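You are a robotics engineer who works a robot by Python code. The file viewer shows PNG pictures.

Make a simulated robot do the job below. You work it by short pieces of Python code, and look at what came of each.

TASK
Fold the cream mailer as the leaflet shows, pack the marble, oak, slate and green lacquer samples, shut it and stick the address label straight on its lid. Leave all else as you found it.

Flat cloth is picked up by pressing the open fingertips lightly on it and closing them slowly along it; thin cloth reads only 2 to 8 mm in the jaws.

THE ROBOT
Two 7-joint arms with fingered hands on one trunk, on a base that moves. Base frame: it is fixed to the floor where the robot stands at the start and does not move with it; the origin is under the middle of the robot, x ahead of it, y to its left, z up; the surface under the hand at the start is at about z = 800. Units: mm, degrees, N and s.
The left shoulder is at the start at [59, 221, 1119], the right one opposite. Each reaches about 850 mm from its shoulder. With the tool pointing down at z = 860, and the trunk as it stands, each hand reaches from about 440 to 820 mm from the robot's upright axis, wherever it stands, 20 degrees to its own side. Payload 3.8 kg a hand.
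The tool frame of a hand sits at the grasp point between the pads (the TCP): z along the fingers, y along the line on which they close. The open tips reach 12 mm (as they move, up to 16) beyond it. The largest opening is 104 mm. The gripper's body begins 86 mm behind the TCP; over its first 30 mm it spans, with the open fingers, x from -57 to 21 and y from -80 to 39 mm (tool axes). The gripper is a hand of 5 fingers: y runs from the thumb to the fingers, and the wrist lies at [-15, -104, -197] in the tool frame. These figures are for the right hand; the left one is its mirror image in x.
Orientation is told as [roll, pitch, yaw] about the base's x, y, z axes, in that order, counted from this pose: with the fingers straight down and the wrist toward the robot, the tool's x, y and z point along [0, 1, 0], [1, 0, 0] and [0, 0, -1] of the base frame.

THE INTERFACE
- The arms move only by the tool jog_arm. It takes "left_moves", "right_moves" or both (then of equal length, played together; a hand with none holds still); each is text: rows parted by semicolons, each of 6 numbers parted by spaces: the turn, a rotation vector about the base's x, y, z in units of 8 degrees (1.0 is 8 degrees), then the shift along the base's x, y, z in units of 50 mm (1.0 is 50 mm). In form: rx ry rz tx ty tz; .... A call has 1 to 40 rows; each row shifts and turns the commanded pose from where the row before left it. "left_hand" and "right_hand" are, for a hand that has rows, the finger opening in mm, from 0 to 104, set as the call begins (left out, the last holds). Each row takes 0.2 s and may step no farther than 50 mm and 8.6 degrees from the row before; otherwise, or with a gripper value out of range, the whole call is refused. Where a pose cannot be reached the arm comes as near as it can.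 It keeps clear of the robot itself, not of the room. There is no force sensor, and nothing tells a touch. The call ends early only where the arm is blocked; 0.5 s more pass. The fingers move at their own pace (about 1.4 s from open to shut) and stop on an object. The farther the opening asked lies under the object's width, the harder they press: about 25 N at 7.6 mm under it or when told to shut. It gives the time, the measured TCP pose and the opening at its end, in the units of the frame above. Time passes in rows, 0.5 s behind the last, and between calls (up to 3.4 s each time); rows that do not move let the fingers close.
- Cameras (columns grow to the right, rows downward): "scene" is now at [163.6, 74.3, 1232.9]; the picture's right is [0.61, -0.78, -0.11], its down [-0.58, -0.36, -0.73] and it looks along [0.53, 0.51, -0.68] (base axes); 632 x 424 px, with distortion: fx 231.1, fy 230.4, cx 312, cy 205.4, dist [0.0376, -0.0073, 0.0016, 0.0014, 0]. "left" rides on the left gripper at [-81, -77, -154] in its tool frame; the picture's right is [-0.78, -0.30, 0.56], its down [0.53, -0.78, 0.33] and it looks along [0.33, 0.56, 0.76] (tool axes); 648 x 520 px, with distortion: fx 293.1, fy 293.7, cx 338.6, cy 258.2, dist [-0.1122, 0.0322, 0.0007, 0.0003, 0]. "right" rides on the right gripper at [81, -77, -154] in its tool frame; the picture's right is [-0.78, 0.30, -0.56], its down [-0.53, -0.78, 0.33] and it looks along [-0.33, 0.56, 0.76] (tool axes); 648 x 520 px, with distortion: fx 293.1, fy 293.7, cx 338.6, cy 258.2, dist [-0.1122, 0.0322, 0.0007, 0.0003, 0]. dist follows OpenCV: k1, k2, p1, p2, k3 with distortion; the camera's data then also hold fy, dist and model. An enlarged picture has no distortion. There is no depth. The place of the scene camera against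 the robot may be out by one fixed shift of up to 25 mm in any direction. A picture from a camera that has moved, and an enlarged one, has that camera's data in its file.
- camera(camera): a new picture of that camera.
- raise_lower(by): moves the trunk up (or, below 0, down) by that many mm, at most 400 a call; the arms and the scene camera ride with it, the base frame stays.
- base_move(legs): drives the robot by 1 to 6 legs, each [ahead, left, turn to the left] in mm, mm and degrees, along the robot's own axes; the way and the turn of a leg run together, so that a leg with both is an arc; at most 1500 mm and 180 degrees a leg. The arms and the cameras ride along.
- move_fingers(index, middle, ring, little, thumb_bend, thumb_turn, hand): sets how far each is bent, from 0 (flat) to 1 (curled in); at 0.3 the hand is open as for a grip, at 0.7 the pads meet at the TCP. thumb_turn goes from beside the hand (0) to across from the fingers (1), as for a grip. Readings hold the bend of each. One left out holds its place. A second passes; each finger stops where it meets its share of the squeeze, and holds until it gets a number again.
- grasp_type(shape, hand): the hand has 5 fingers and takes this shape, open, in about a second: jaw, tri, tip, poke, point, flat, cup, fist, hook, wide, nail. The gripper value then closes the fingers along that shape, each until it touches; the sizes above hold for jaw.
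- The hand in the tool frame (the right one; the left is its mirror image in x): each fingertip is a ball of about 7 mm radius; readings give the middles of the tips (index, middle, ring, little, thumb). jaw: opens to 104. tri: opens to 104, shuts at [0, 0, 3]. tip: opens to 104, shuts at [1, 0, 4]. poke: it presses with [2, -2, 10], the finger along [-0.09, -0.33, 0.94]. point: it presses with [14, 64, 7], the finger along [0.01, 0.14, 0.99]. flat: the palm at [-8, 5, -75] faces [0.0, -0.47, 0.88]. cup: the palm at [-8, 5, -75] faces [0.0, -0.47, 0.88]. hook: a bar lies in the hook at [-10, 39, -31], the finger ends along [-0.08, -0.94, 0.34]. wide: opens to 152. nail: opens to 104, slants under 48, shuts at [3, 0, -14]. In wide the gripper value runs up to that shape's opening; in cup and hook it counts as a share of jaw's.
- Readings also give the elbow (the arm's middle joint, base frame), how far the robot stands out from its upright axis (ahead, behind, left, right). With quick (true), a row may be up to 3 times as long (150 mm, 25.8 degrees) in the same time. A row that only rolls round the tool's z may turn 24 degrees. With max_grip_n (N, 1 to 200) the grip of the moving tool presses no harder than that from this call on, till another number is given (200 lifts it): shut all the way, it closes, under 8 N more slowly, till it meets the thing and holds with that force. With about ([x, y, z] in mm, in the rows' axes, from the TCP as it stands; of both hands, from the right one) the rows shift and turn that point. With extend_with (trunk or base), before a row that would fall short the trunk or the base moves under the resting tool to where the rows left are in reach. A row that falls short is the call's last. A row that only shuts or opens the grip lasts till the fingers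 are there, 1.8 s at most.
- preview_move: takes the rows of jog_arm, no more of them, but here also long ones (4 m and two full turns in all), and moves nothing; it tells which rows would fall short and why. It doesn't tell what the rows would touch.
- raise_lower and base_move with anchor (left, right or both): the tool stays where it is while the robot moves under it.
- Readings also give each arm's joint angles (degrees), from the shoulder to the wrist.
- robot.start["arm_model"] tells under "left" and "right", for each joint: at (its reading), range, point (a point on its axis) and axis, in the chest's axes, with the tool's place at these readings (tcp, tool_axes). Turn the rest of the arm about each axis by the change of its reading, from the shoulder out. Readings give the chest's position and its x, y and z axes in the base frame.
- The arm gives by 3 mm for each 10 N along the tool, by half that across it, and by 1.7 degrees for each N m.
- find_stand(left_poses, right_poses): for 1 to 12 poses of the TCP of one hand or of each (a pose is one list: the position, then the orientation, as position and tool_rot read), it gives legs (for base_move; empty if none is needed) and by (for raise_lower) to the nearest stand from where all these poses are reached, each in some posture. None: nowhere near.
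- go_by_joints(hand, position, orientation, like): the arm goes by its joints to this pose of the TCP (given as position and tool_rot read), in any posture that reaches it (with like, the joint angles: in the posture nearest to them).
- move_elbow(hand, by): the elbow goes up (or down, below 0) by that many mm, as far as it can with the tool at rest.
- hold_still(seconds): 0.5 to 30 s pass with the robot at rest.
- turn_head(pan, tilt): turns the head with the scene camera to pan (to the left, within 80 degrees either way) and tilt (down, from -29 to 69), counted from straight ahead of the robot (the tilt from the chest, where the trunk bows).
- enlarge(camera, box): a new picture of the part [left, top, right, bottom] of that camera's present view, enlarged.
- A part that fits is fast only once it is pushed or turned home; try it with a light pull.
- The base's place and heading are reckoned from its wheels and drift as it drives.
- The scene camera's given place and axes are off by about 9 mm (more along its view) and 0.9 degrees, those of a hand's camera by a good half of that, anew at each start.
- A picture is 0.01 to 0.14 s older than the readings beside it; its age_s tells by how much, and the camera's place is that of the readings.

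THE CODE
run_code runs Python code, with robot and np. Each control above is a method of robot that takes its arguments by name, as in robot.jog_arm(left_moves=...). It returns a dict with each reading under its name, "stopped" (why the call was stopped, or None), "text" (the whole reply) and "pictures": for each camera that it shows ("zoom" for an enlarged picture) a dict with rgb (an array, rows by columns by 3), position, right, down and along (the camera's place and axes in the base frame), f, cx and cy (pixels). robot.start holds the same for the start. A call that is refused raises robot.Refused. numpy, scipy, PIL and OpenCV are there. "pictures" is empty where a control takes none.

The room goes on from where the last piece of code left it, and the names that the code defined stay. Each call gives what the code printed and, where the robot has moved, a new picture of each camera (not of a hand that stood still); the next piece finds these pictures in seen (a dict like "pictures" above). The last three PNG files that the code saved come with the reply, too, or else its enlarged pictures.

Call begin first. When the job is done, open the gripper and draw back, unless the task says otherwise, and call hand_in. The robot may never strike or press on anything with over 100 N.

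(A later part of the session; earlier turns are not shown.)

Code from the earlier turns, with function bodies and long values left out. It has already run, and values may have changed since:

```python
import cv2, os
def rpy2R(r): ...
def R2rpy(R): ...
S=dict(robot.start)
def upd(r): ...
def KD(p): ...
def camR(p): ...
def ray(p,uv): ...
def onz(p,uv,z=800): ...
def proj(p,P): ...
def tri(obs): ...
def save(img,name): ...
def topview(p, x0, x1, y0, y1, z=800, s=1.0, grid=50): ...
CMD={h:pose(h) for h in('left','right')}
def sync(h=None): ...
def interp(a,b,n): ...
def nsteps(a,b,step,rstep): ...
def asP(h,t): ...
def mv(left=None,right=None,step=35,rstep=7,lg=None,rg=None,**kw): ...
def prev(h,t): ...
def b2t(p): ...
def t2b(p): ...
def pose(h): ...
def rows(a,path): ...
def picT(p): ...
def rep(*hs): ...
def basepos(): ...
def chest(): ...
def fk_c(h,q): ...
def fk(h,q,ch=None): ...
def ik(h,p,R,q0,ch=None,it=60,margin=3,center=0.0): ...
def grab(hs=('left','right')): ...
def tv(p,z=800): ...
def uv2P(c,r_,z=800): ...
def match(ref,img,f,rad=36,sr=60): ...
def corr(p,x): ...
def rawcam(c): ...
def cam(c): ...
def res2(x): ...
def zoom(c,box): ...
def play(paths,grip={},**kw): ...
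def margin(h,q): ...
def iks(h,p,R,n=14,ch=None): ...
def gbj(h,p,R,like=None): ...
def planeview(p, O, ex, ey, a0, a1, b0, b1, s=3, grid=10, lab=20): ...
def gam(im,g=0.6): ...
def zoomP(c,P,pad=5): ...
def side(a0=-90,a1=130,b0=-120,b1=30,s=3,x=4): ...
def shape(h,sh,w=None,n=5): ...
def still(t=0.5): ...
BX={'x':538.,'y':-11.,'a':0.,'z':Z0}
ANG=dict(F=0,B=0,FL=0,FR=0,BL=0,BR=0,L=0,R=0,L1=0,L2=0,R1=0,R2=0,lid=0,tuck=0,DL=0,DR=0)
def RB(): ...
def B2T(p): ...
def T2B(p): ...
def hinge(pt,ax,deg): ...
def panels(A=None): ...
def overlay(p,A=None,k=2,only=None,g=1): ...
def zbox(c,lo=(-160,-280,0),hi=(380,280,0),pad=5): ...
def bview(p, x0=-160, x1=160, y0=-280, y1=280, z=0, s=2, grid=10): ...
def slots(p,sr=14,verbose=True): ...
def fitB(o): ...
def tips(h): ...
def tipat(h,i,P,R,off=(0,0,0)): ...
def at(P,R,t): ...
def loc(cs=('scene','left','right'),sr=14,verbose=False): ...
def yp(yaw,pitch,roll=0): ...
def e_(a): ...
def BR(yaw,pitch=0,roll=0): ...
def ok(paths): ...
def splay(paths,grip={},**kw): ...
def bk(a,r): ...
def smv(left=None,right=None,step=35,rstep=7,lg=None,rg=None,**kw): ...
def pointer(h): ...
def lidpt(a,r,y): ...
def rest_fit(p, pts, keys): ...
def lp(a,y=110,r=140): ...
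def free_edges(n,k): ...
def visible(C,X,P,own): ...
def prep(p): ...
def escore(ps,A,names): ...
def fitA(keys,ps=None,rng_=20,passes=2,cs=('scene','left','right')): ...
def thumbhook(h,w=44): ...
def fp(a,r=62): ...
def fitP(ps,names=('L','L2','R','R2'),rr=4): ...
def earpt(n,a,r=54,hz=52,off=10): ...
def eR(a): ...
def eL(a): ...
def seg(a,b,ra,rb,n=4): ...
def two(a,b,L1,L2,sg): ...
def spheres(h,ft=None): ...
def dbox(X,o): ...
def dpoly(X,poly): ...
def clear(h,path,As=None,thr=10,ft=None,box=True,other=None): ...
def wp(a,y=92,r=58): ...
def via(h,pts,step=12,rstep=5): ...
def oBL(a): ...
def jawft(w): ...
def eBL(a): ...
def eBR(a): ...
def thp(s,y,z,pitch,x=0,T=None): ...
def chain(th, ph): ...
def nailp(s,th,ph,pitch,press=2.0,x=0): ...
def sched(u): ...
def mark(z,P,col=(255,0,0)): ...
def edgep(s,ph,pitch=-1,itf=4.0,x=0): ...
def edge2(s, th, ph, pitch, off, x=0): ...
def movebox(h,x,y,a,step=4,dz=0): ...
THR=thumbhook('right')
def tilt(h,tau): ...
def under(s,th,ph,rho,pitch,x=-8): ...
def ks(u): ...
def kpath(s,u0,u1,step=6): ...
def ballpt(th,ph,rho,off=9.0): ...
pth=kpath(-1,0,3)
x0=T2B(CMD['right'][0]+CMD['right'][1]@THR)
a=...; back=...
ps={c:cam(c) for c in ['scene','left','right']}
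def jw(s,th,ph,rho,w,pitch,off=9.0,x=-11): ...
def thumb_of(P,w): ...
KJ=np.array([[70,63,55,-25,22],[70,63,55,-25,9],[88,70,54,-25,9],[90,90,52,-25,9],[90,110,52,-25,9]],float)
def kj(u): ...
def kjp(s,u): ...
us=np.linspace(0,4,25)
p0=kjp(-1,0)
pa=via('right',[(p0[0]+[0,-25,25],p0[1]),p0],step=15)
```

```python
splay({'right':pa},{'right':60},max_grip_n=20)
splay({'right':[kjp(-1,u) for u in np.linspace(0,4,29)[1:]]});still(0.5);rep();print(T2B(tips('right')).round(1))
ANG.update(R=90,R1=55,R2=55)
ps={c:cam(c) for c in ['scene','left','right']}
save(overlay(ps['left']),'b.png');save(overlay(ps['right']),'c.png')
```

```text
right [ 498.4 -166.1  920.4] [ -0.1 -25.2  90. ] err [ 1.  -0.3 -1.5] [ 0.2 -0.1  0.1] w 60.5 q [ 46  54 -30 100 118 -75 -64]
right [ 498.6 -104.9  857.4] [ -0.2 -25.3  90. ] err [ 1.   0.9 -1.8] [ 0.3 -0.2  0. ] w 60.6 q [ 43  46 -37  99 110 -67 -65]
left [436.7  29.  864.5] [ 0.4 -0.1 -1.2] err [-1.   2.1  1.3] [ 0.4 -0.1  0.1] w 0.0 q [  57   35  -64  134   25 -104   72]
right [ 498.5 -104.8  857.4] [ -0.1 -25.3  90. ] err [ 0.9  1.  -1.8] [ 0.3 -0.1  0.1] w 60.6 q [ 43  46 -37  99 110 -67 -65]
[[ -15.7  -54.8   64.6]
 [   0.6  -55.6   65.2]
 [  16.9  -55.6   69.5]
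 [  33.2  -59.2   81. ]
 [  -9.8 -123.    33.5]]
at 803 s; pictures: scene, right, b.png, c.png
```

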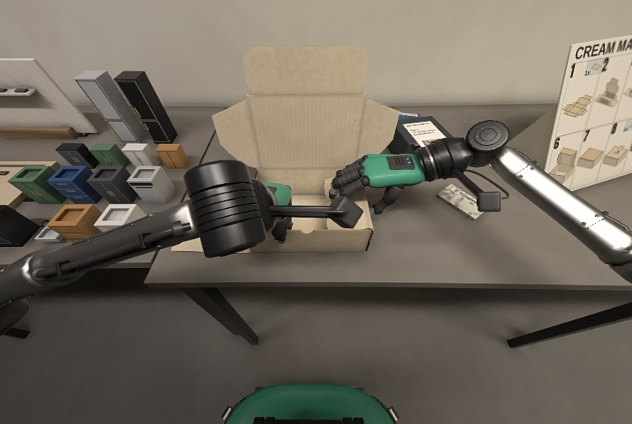

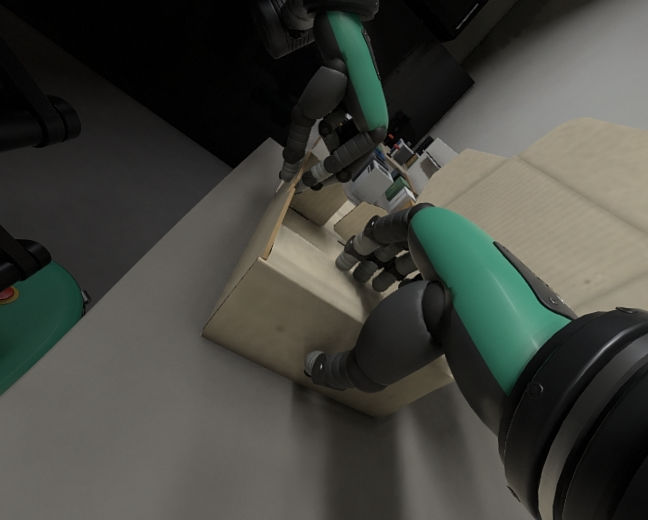

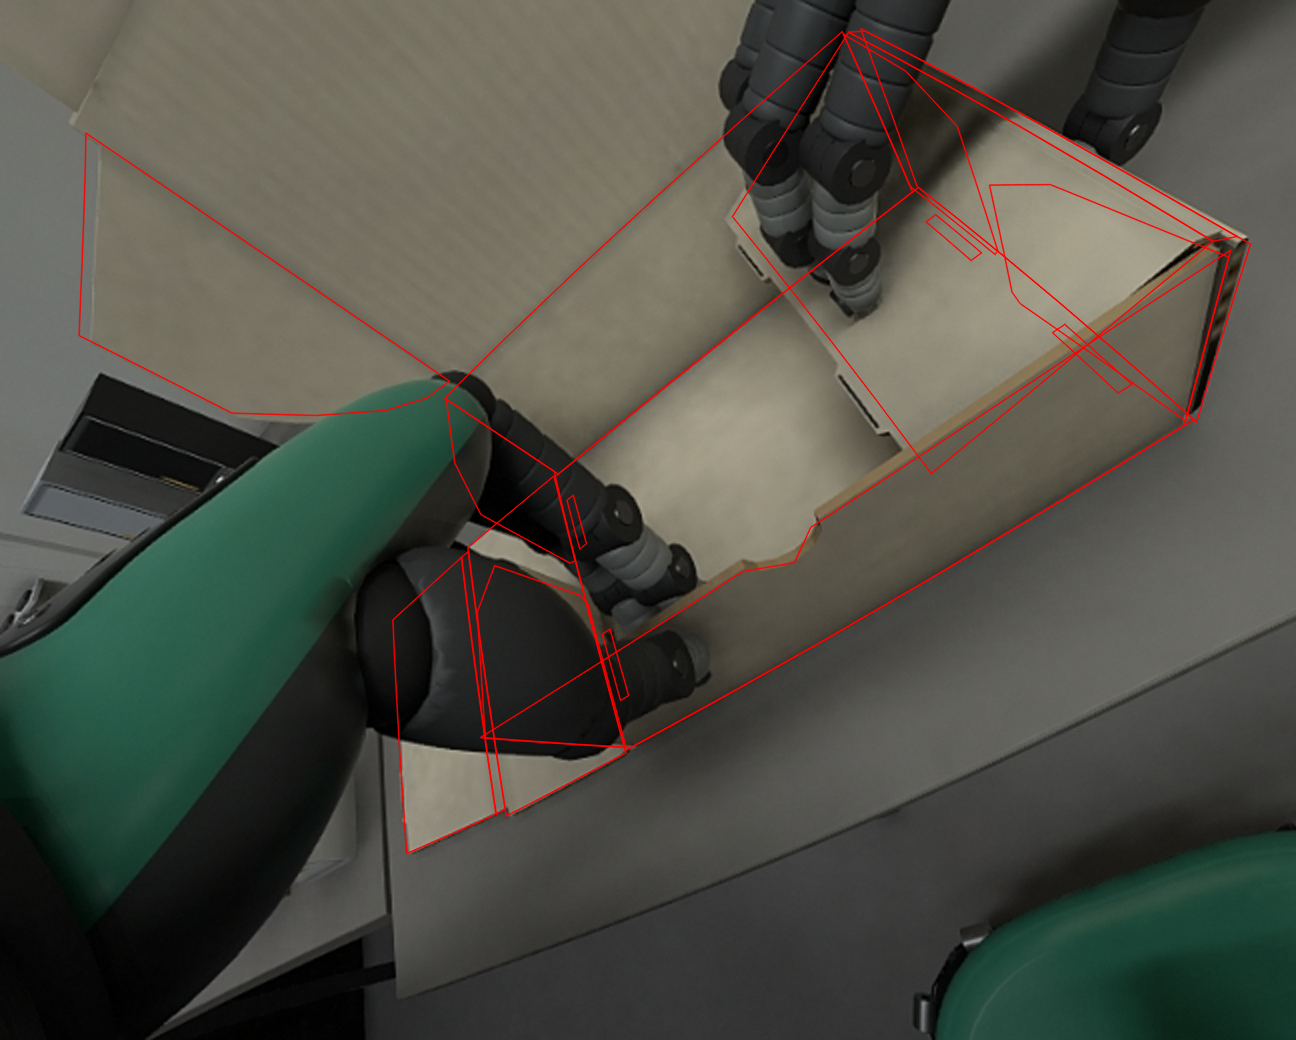

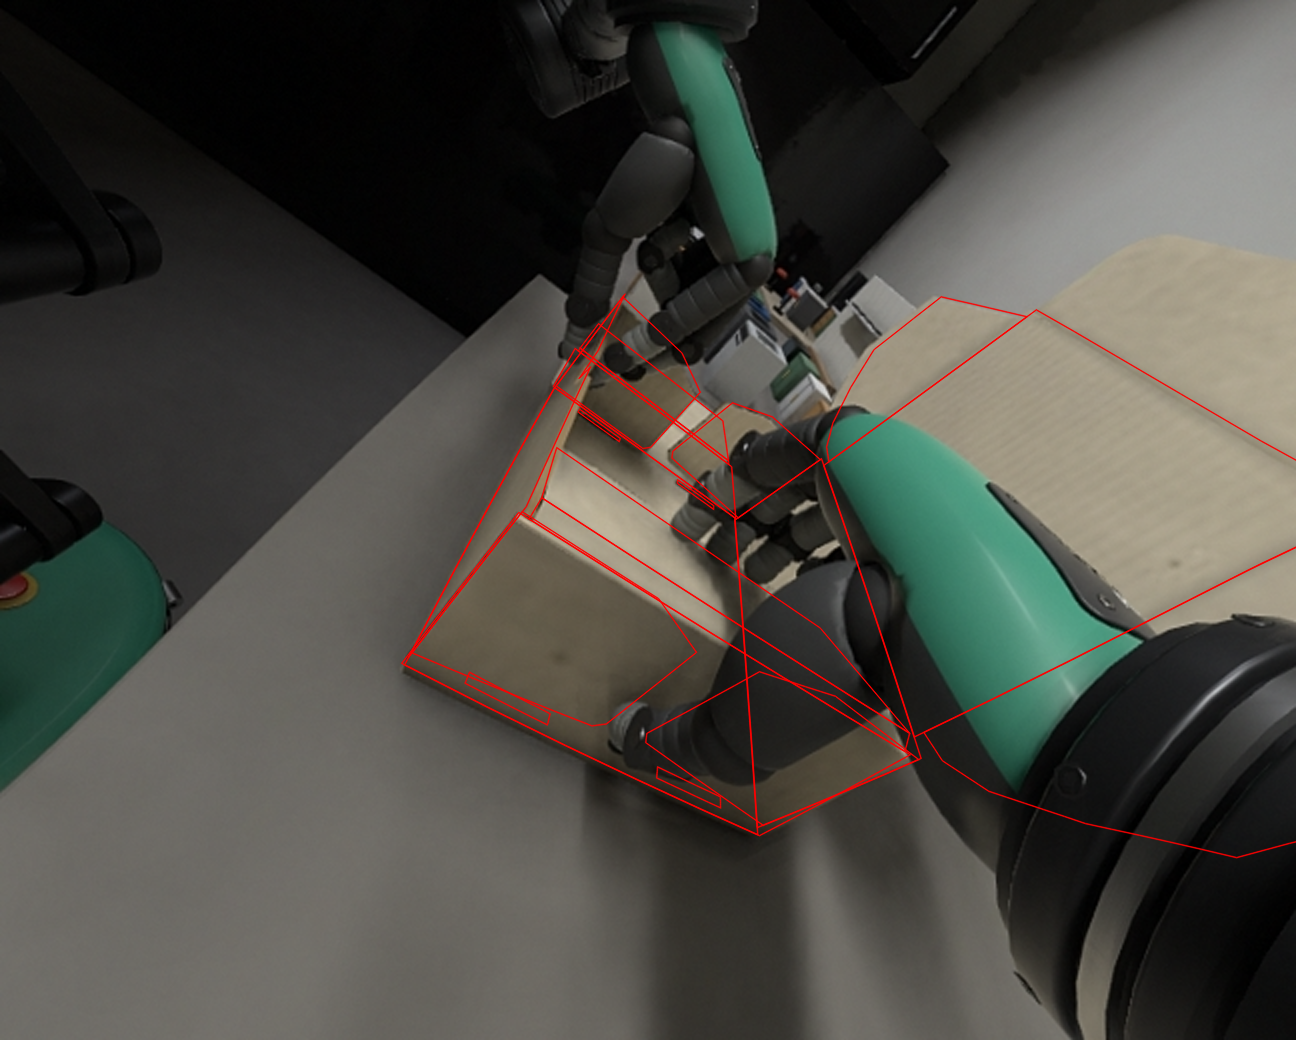

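```python
from scipy.optimize import brentq
def geo(ph):
    F=ballpt(90,ph,np.interp(ph,[110,180],[52,48]));T=np.array([123,np.interp(ph,[110,150,180],[36,30,25])]);d=T-F
    return np.hypot(*d)-15.3,-np.degrees(np.arctan2(-d[1],d[0])),np.interp(ph,[110,180],[52,48])
def jstep(s,ph,w):
    # thumb kept at the wall for the opening that belongs to ph; hand pose for that opening
    wn,pi,rho=geo(ph);return jw(s,90,ph,rho,wn,pi)
WS=[54,48,42,36,30,24,18,12]
PH=[brentq(lambda p:geo(p)[0]-w,108,182) for w in WS];print(np.round(PH),[round(geo(p)[1]) for p in PH])
def rollstep(h,s,i,n=5):
    P=jstep(s,PH[i],WS[i])
    splay({h:interp(CMD[h],P,n)})
    play({h:[P]*2},{h:WS[i]})
    print(i,T2B(tips(h))[[1,4]].round(1).tolist(),S[h+'_opening'] if h+'_opening' in S else '')
for i in range(5): rollstep('right',-1,i)
still(0.5);rep()
ANG.update(R=90,R1=PH[4]/2,R2=PH[4]/2)
ps={c:cam(c) for c in ['scene','left','right']}
z=zoomP('left',B2T([(-85,-40,0),(-85,-125,0),(-85,-125,85),(85,-125,85),(85,-40,0)]));save(overlay(z,k=2,only=['R','R1','R2','sRa','sRb'],g=0.8),'a.png')
```

```text
[119. 129. 139. 147. 155. 163. 171. 178.] [-21, -16, -12, -8, -5, -3, -1, 0]
right [ 499.1 -105.4  853.8] [ -0.2 -20.9  89.9] err [ 1.5  0.8 -0.7] [ 0.4 -0.2 -0.1] w 60.5 q [ 46  47 -39 100 106 -68 -61]
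0 [[2.2, -59.1, 57.2], [-9.2, -122.1, 34.6]] 
right [ 497.9 -105.1  847.3] [ -0.3 -16.   89.9] err [ 0.3  2.8 -2.3] [ 0.1 -0.3 -0.1] w 51.8 q [ 48  47 -41 101 102 -69 -58]
1 [[0.7, -59.6, 47.2], [-9.8, -119.9, 31.5]] 
right [ 499.4 -108.2  845.7] [ -0.2 -12.2  89.9] err [1.8 1.9 0.3] [ 0.4 -0.2 -0. ] w 46.9 q [ 50  46 -43 102  98 -70 -55]
2 [[2.8, -67.6, 41.5], [-8.1, -119.4, 31.0]] 
right [ 498.5 -110.7  841.1] [-0.3 -8.5 90. ] err [ 1.   1.8 -0.9] [ 0.3 -0.3  0.1] w 39.3 q [ 52  46 -45 102  95 -72 -52]
3 [[2.0, -73.0, 37.1], [-9.2, -122.8, 30.6]] 
right [ 499.  -112.6  837.2] [-0.1 -5.6 90. ] err [ 1.4  2.6 -1.9] [ 0.4 -0.1  0.1] w 36.0 q [ 53  46 -46 102  93 -73 -51]
4 [[2.1, -80.6, 32.0], [-8.2, -117.7, 28.9]] 
left [436.9  28.7 864.5] [ 0.3 -0.1 -1.1] err [-0.8  1.8  1.3] [ 0.3 -0.1  0.2] w 0.0 q [  57   35  -64  134   25 -104   72]
right [ 500.1 -113.8  837.5] [-0.2 -5.3 90. ] err [ 2.5  1.4 -1.6] [ 0.1 -0.2  0.1] w 28.4 q [ 53  46 -46 102  93 -73 -51]
at 817 s; pictures: scene, right, a.png
```

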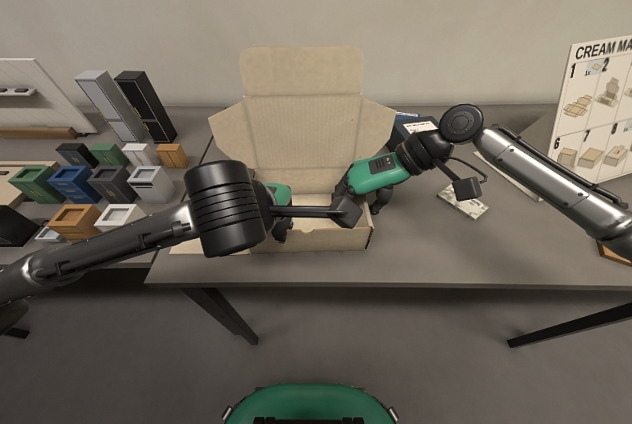

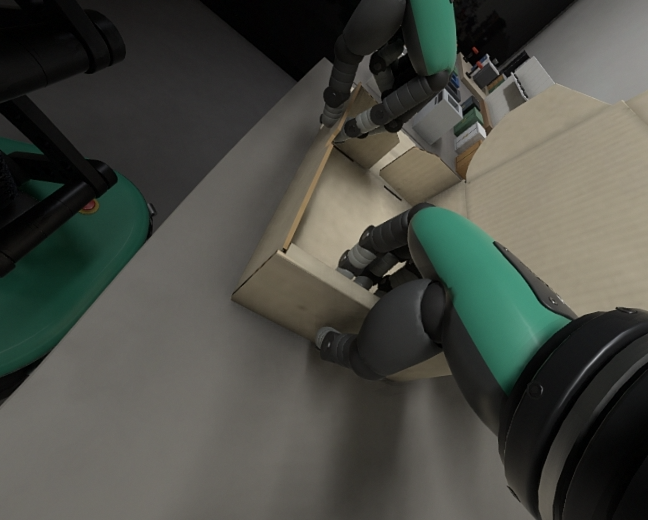

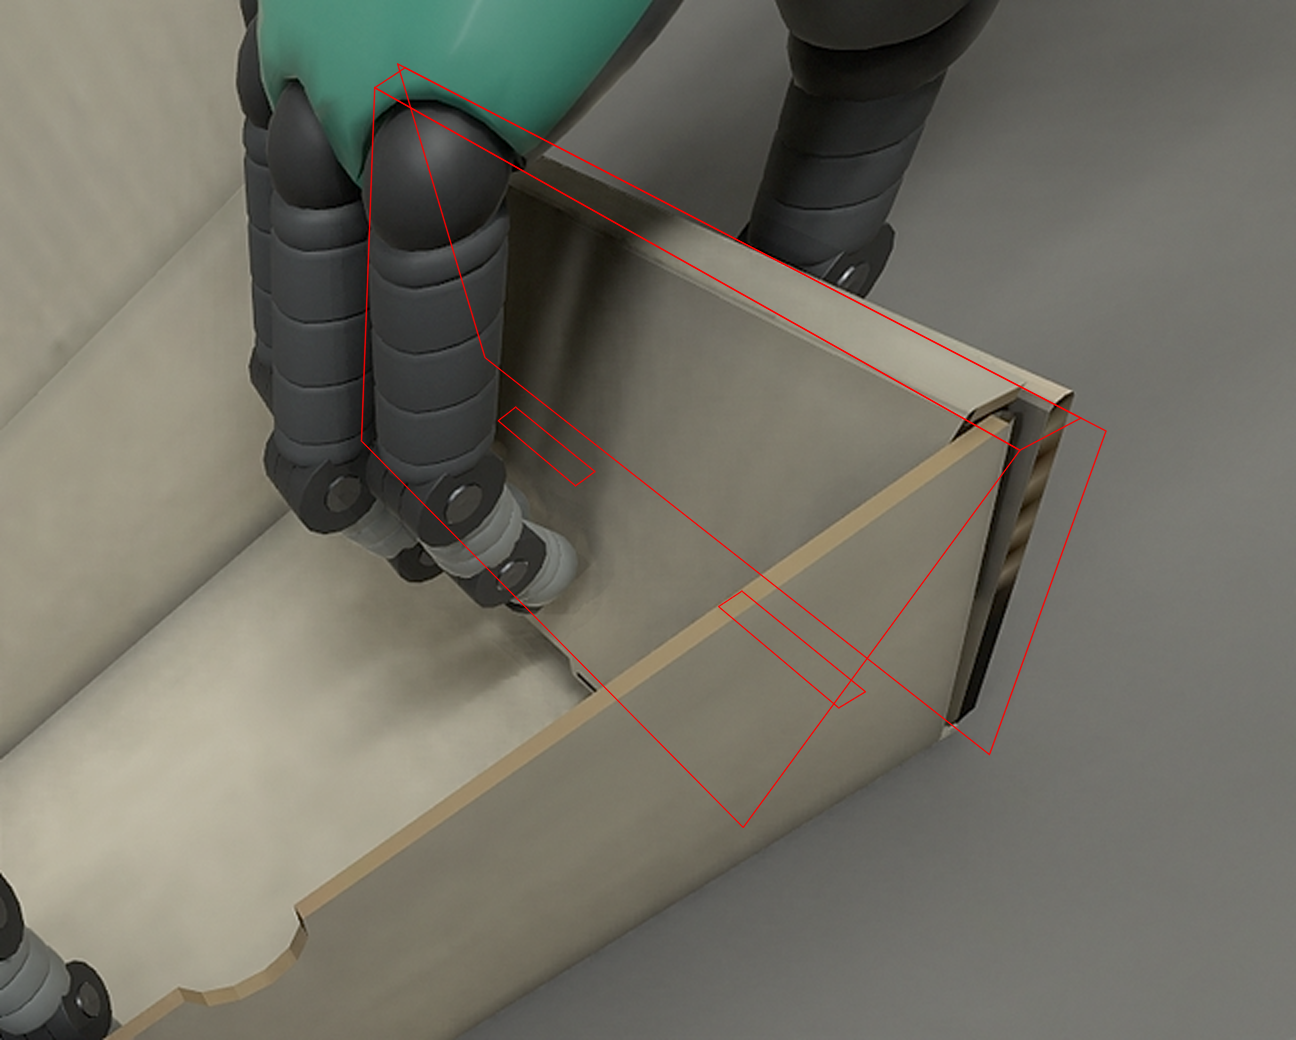

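```python
old=dict(BX)
fitP([prep(p) for p in ps.values()],names=('L','L2','F','R','BL','B'),rr=4)
print(T2B(tips('right')).round(1))
for i in range(5,8): rollstep('right',-1,i)
still(0.5);rep();print(T2B(tips('right')).round(1),S['right_fingertips'])
ANG.update(R=90,R1=90,R2=90)
ps={c:cam(c) for c in ['scene','left','right']}
z=zoomP('left',B2T([(-85,-40,0),(-85,-125,0),(-85,-125,85),(85,-125,85),(85,-40,0)]));save(overlay(z,k=2,only=['R','R1','R2','sRa','sRb'],g=0.8),'a.png')
```

```text
box {'x': 510.8, 'y': -13.0, 'a': 1.4, 'z': 804.2}
[[ -18.6  -78.    31.6]
 [  -2.1  -79.5   32.3]
 [  15.5  -81.8   35.3]
 [  29.1  -83.5   47.6]
 [ -12.6 -122.1   28.1]]
right [ 504.1 -115.9  836.1] [-0.3 -2.6 91.7] err [ 1.8  0.5 -0.6] [-0.2 -0.3  0.3] w 30.3 q [ 55  44 -48 100  91 -76 -51]
5 [[2.6, -85.4, 28.4], [-8.0, -117.9, 28.5]] 
right [ 502.9 -117.5  833.4] [ 0.2 -1.2 91.5] err [ 0.6  1.8 -1.3] [0.2 0.2 0.1] w 23.6 q [ 56  44 -49 100  90 -77 -50]
6 [[2.2, -92.4, 25.9], [-8.3, -118.4, 27.0]] 
right [ 503.2 -121.5  831.1] [ 0.1 -0.1 91.6] err [ 0.7  0.7 -2.1] [0.1 0.1 0.2] w 17.0 q [ 56  44 -49 100  90 -77 -50]
7 [[1.1, -95.4, 23.0], [-9.9, -121.6, 23.3]] 
left [435.3  29.1 864.2] [ 0.2  0.  -1.2] err [-2.3  2.2  1. ] [ 0.2 -0.   0.1] w 0.0 q [  57   35  -64  134   25 -104   72]
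right [ 503.3 -121.5  831.1] [ 0.1 -0.1 91.5] err [ 0.9  0.8 -2.1] [0.1 0.1 0.1] w 12.0 q [ 56  44 -49 100  90 -77 -50]
[[ -15.7  -95.5   23.6]
 [   1.2  -95.4   23. ]
 [  17.4  -93.8   27. ]
 [  32.8  -93.5   38.9]
 [  -9.9 -121.6   23.3]] [[5.6, 12.8, 3.4], [-11.3, 12.8, 3.9], [-27.5, 14.4, -0.1], [-42.9, 14.7, -12.0], [-0.2, -13.4, 3.6]]
at 825 s; pictures: scene, right, a.png
```

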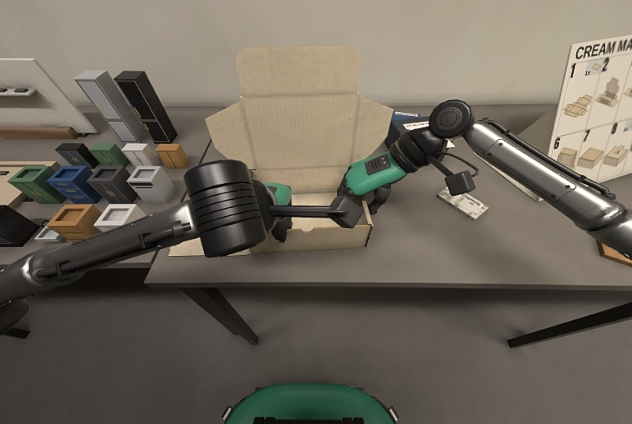

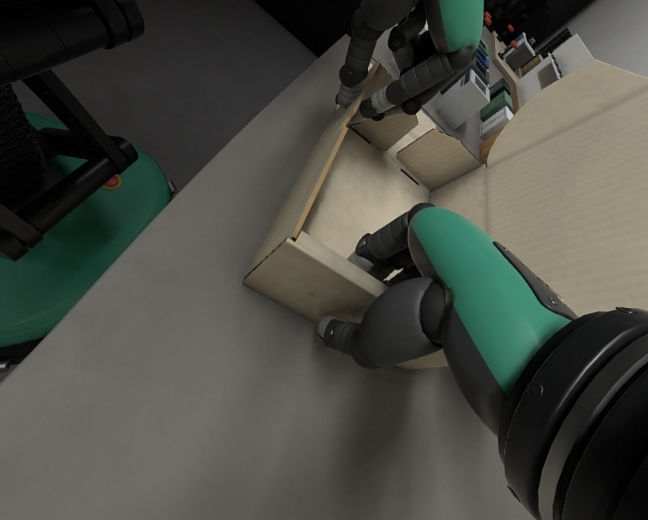

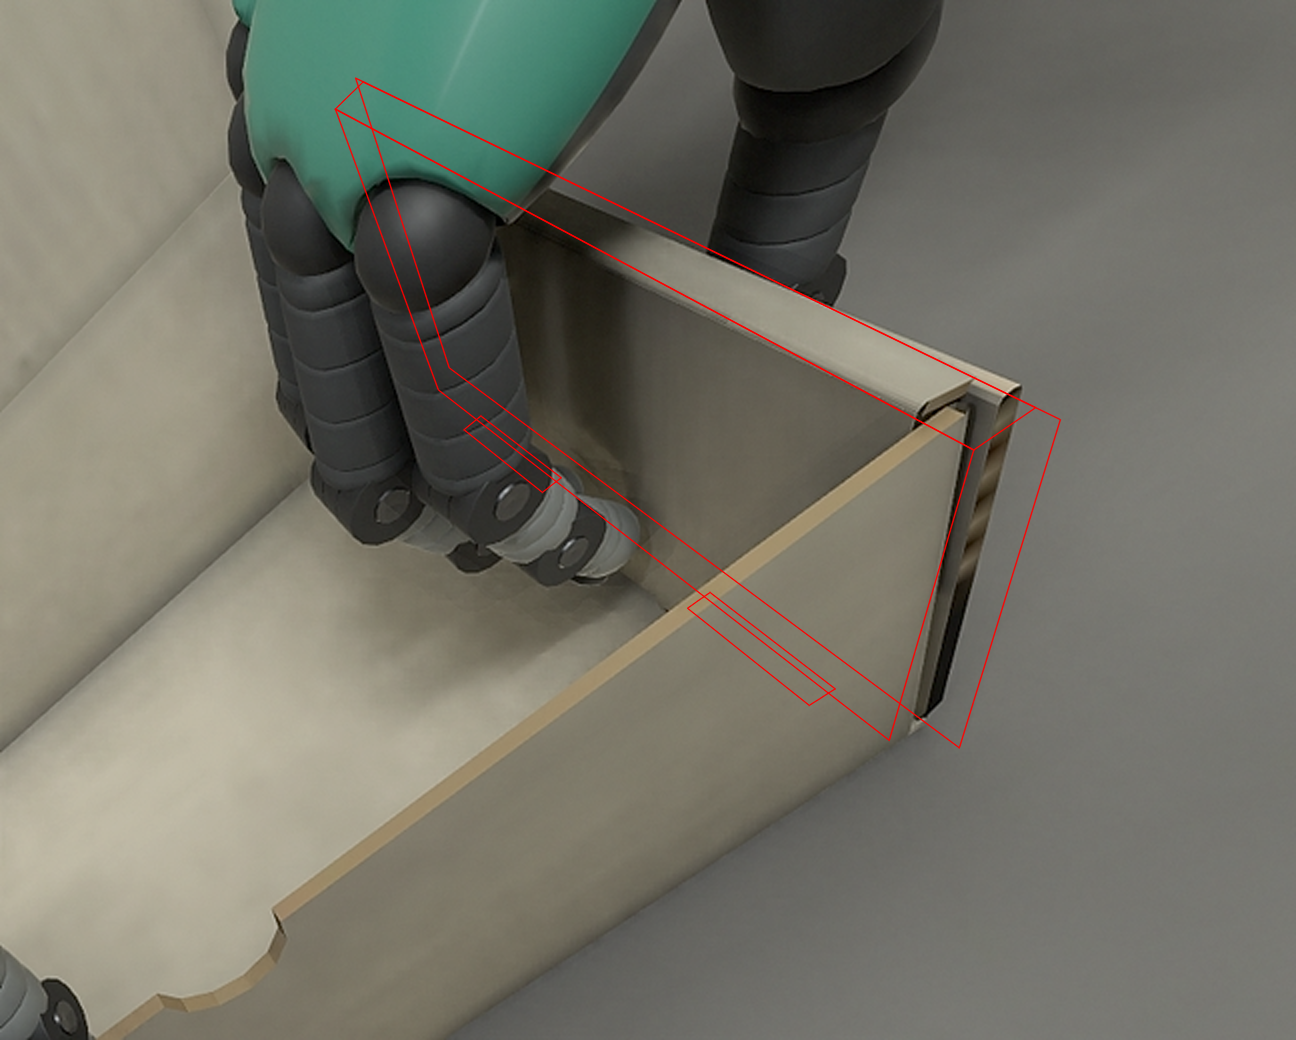

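```python
P=CMD['right']
play({'right':[P]*4},{'right':2});still(0.6);rep('right');print(S['right_fingertips'])
play({'right':[P]*4},{'right':34});still(0.8);rep('right')
ps={c:cam(c) for c in ['scene','left','right']}
z=zoomP('left',B2T([(-85,-40,0),(-85,-125,0),(-85,-125,85),(85,-125,85),(85,-40,0)]));save(cv2.resize(gam(z['rgb'],0.8),None,fx=2,fy=2,interpolation=cv2.INTER_CUBIC),'a.png')
```

```text
right [ 502.2 -122.9  828.7] [ 0.2  0.  91.8] err [-0.2 -0.7 -4.5] [-0.   0.2  0.4] w 6.2 q [ 56  44 -49 100  90 -77 -50]
[[5.8, 8.2, 2.5], [-11.0, 8.7, 3.4], [-27.2, 10.0, 0.4], [-43.1, 10.1, -11.5], [0.9, -10.0, 1.9]]
right [ 503.8 -120.5  831.6] [ 0.1 -0.1 91.6] err [ 1.4  1.7 -1.6] [0.1 0.1 0.2] w 34.6 q [ 56  44 -49 100  90 -77 -50]
at 830 s; pictures: scene, right, a.png
```

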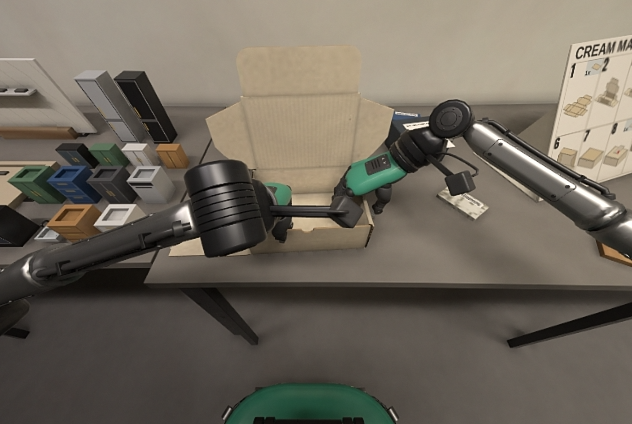

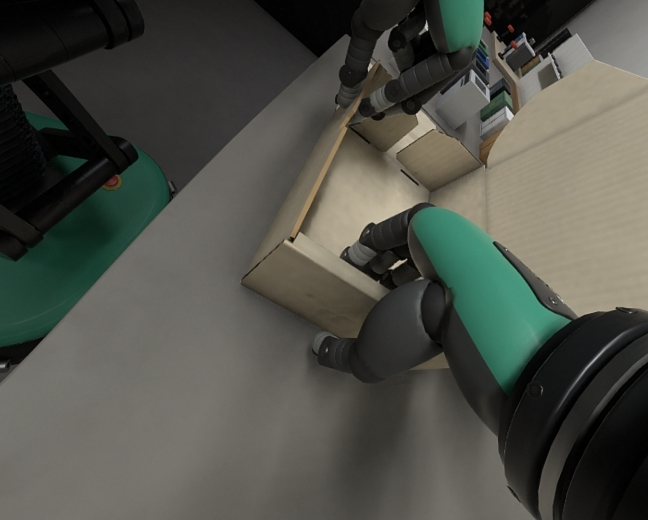

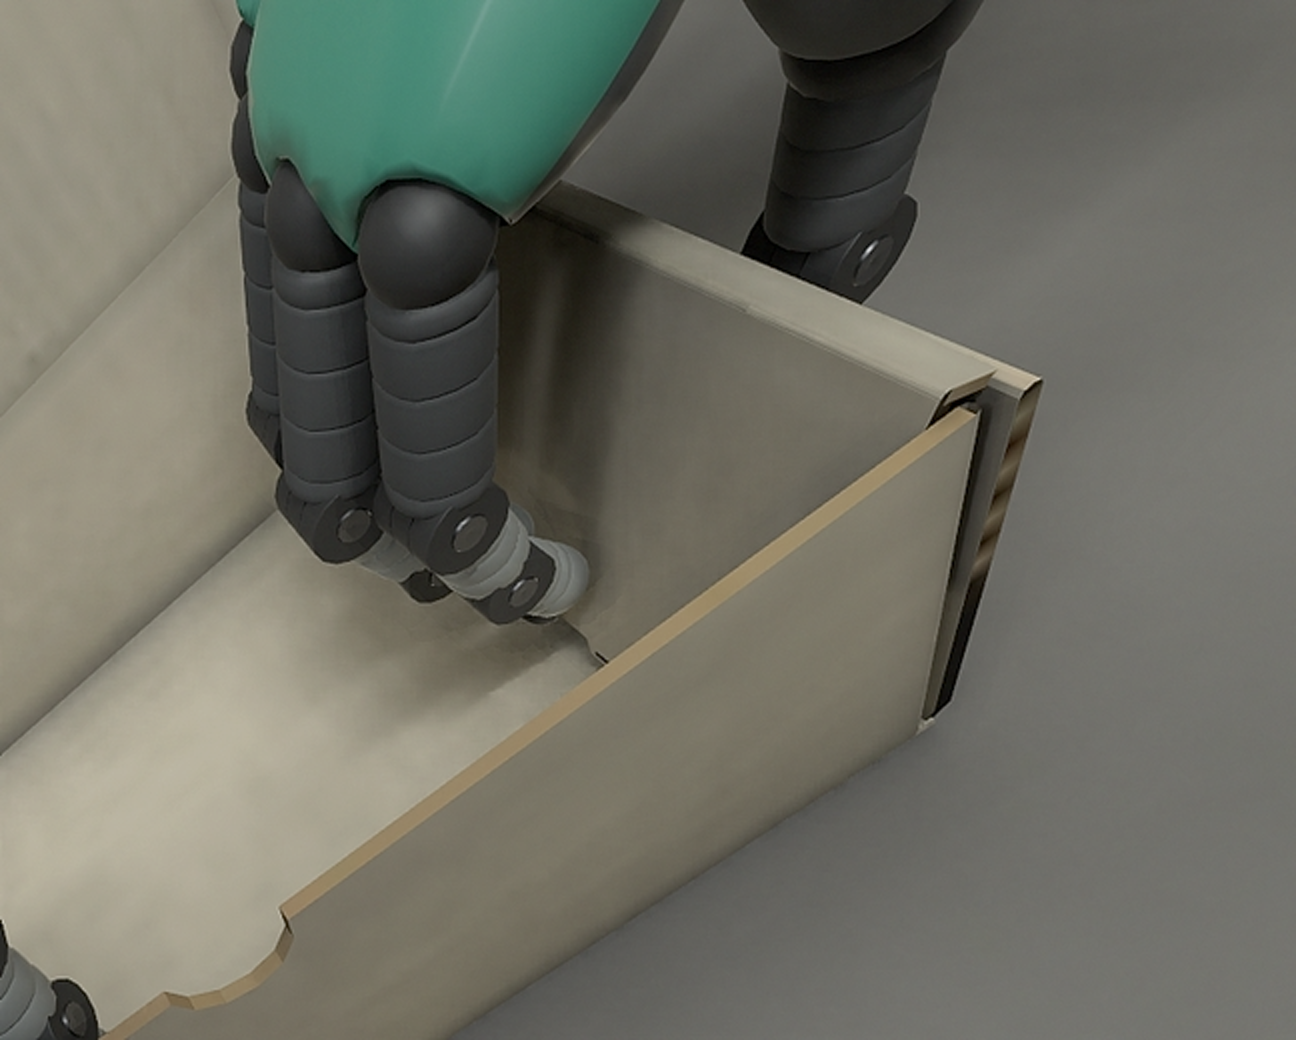

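```python
def tabview(name):
    z=zoom('left',[470,150,540,206]) if False else zoomP('left',B2T([(-40,-85,0),(-40,-112,0),(-5,-85,0),(-5,-112,12)]))
    z2=zoomP('left',B2T([(-82,-95,60),(-82,-120,60),(-60,-95,80),(-60,-120,80)]))
    return np.hstack([gam(z['rgb'],0.6),gam(z2['rgb'],0.7)])
a=tabview('a')
play({'right':[P]*5},{'right':6});still(0.6);rep('right');print(S['right_fingertips'])
b=tabview('b')
save(np.vstack([a,b]),'a.png')
```

```text
right [ 503.3 -123.1  830.9] [ 0.2  0.1 91.5] err [ 0.9 -0.8 -2.3] [-0.1  0.2  0.1] w 12.1 q [ 56  44 -49 100  90 -77 -50]
[[5.5, 11.5, 3.1], [-11.1, 12.1, 1.9], [-27.2, 12.4, 0.0], [-41.6, 12.6, -11.6], [0.3, -8.1, 0.9]]
at 833 s; pictures: scene, right, a.png
```

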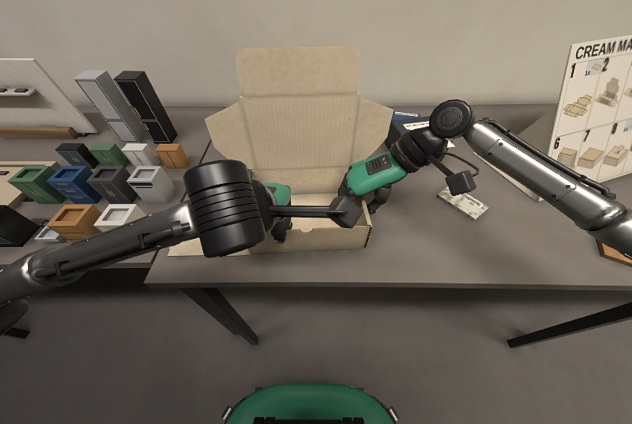

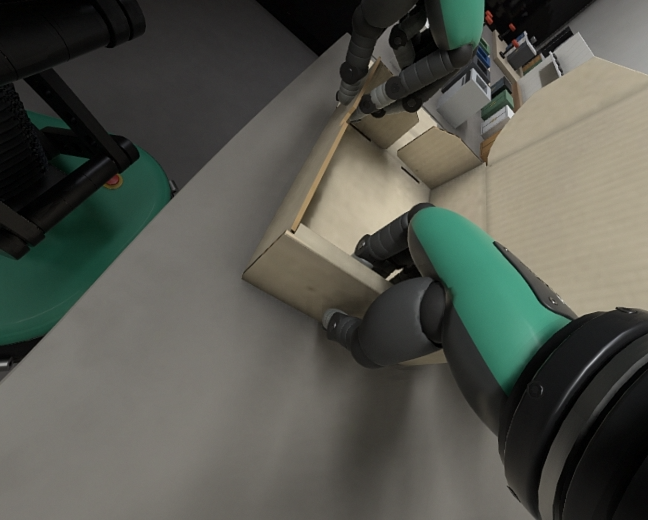

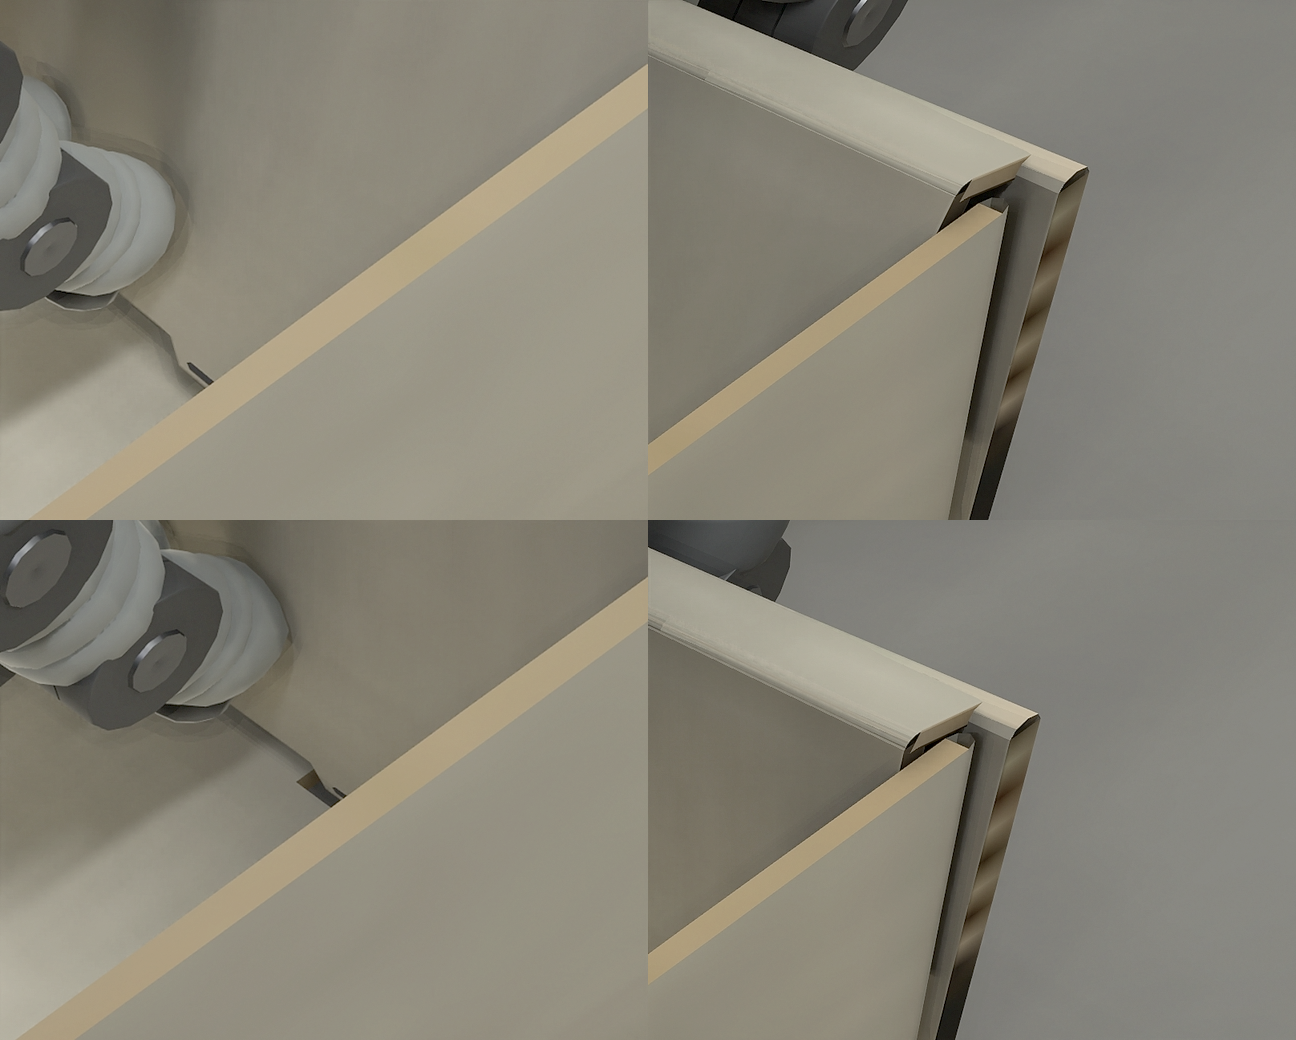

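```python
play({'right':[P]*3},{'right':0})
pth=[(P[0]+[0,0,-d],P[1]) for d in (1,2,3,4,5,6)]
splay({'right':pth});still(0.5);rep();print(S['right_fingertips'])
a=tabview('a')
play({'right':[pth[-1]]*4},{'right':30});still(0.8);rep('right')
b=tabview('b')
save(np.vstack([a,b]),'a.png')
```

```text
right [ 504.3 -122.5  829.6] [ 0.1 -0.2 91.5] err [ 1.9 -0.3  2.4] [0.2 0.1 0.1] w 11.8 q [ 56  44 -49 100  90 -77 -50]
left [436.1  28.6 864.8] [ 0.3 -0.1 -1.2] err [-1.5  1.7  1.6] [ 0.3 -0.1  0.1] w 0.0 q [  57   35  -64  134   25 -104   72]
right [ 504.3 -122.5  829.5] [ 0.  -0.2 91.5] err [ 1.9 -0.2  2.3] [0.2 0.  0.1] w 12.3 q [ 56  44 -49 100  90 -77 -51]
[[6.0, 10.2, 2.7], [-11.1, 12.1, 1.9], [-27.2, 12.1, -1.1], [-42.5, 11.1, -12.3], [0.3, -8.1, 0.9]]
right [ 504.1 -121.   825.2] [ 0.2 -0.2 91.4] err [ 1.7  1.2 -2. ] [0.2 0.2 0. ] w 31.3 q [ 56  44 -49 100  89 -77 -51]
at 839 s; pictures: scene, right, a.png
```

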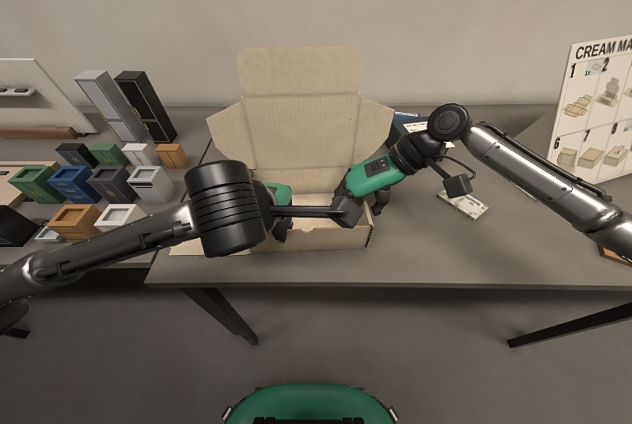

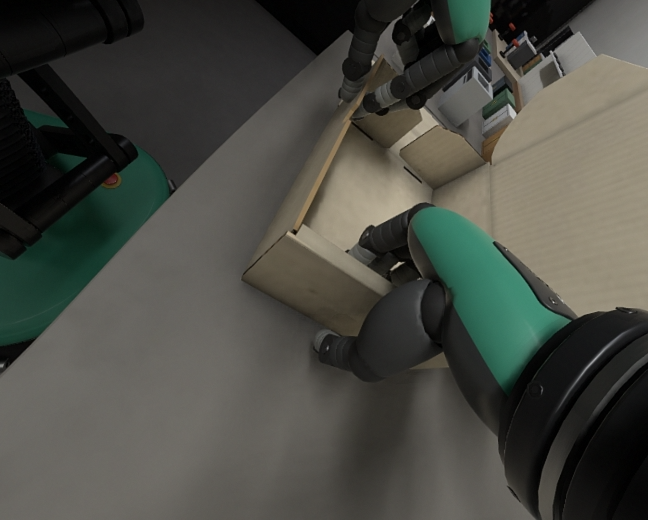

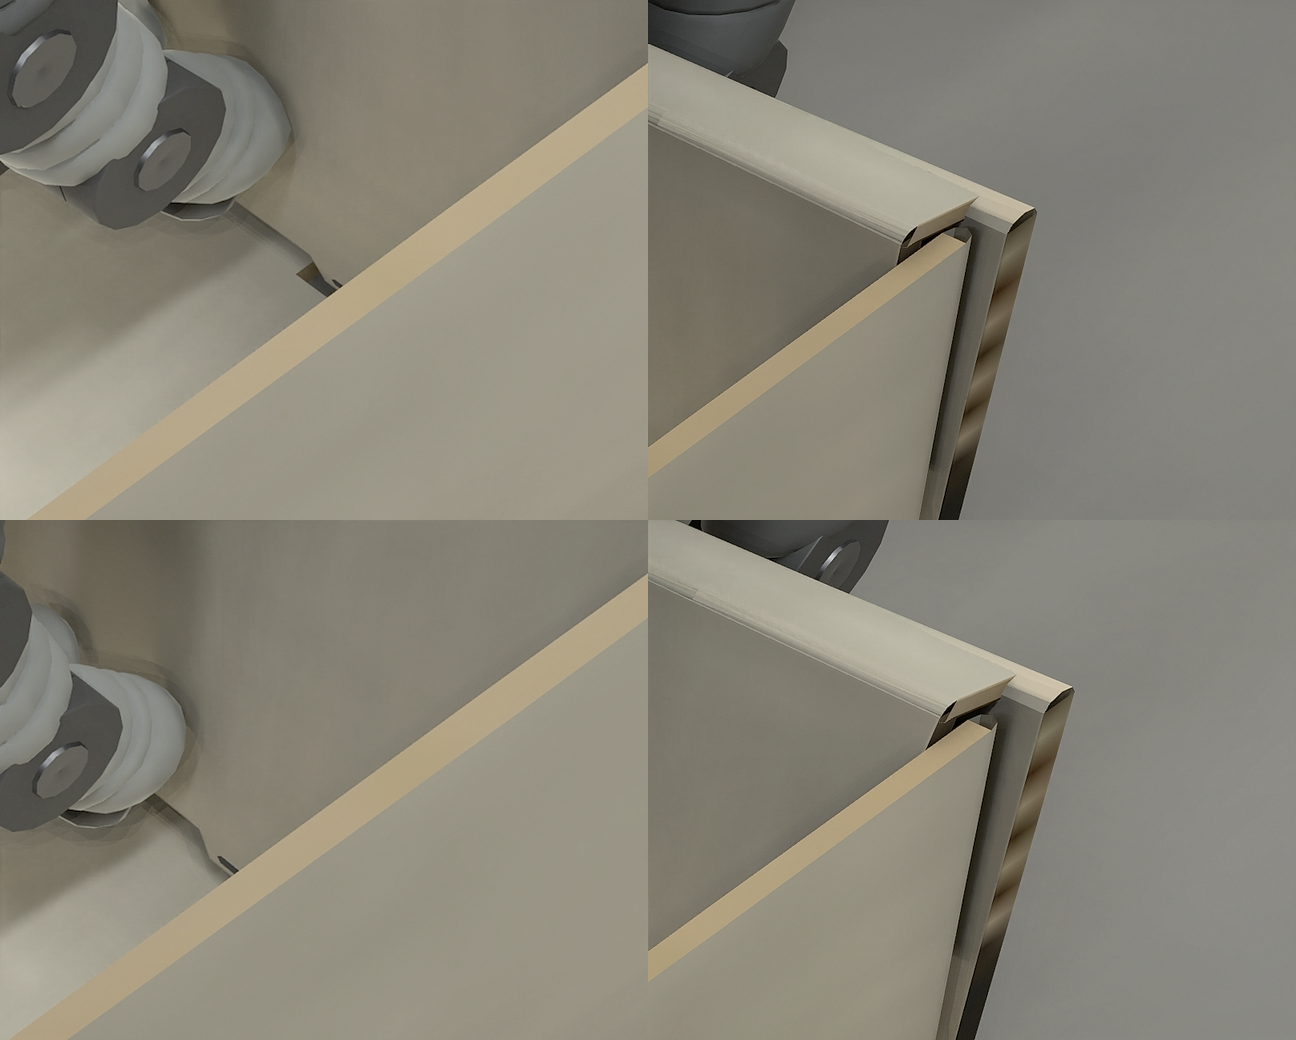

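```python
pc=P[0].copy()   # TCP of the pinch
def pinchP(s,pc,pitch,dz=0):
    R=BR(-90*s,pitch);c=pc+np.array([0,0,-3.0+dz]);return (c-R@np.array([0,0,3.0]),R)
splay({'right':via('right',[pinchP(-1,pc,-8)],step=3,rstep=3)})
play({'right':[CMD['right']]*5},{'right':0},max_grip_n=14);still(0.5);rep('right')
pth=[pinchP(-1,pc,a,dz=-np.interp(a,[-8,16],[0,4])) for a in np.arange(-6,16.1,2)]
clear('right',pth,thr=12)
splay({'right':pth});still(0.5);rep();print(S['right_fingertips'])
a=tabview('a')
z=zoomP('left',B2T([(-85,-40,0),(-85,-125,0),(-85,-125,85),(85,-125,85),(85,-40,0)]));save(cv2.resize(gam(z['rgb'],0.8),None,fx=2,fy=2,interpolation=cv2.INTER_CUBIC),'b.png')
save(a,'a.png')
```

```text
right [ 504.  -121.9  832.2] [-0.2 -8.  91.7] err [ 1.6  0.7 -1. ] [ 0.  -0.2  0.3] w 31.3 q [ 53  46 -46  99  97 -73 -57]
right [ 505.7 -122.5  830.7] [-0.3 -7.7 91.5] err [ 3.3  0.2 -2.5] [-0.3 -0.3  0.1] w 13.7 q [ 53  46 -46  99  97 -73 -57]
clear right {'thumb/R': (-7, 11), 'index/FR': (-3, 11), 'thumb/R2': (-1, 8), 'middle/FR': (-1, 11), 'index/R2': (0, 11), 'middle/R2': (1, 10), 'thumb/FR': (2, 11), 'ring/BR': (3, 0), 'ring/R2': (3, 0), 'little/R2': (3, 0), 'middle/BR': (3, 11), 'little/BR': (4, 0), 'thumb/R1': (4, 11), 'index/R': (6, 9), 'middle/R': (8, 11), 'little/R': (9, 0), 'middle/base': (9, 11), 'little/R1': (10, 0), 'ring/R': (10, 4), 'index/base': (10, 11), 'thumb/BR': (11, 11), 'ring/base': (11, 11)}
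right [ 506.1 -120.5  829.8] [-0.1 15.5 91.4] err [3.7 0.9 0.7] [ 0.5 -0.1  0. ] w 10.1 q [ 65  39 -58 100  79 -86 -40]
left [436.2  29.8 864. ] [ 0.4 -0.  -1.1] err [-1.4  2.9  0.8] [ 0.4 -0.   0.2] w 0.0 q [  57   35  -64  134   25 -104   72]
right [ 506.2 -120.6  829.9] [-0.1 15.9 91.4] err [3.8 0.8 0.8] [ 0.1 -0.1  0. ] w 10.5 q [ 65  39 -58 100  78 -86 -40]
[[6.0, 10.0, 2.8], [-10.3, 11.9, 2.2], [-26.9, 11.7, -0.1], [-43.2, 10.4, -12.4], [-1.4, -8.9, 3.3]]
at 845 s; pictures: scene, right, b.png, a.png
```

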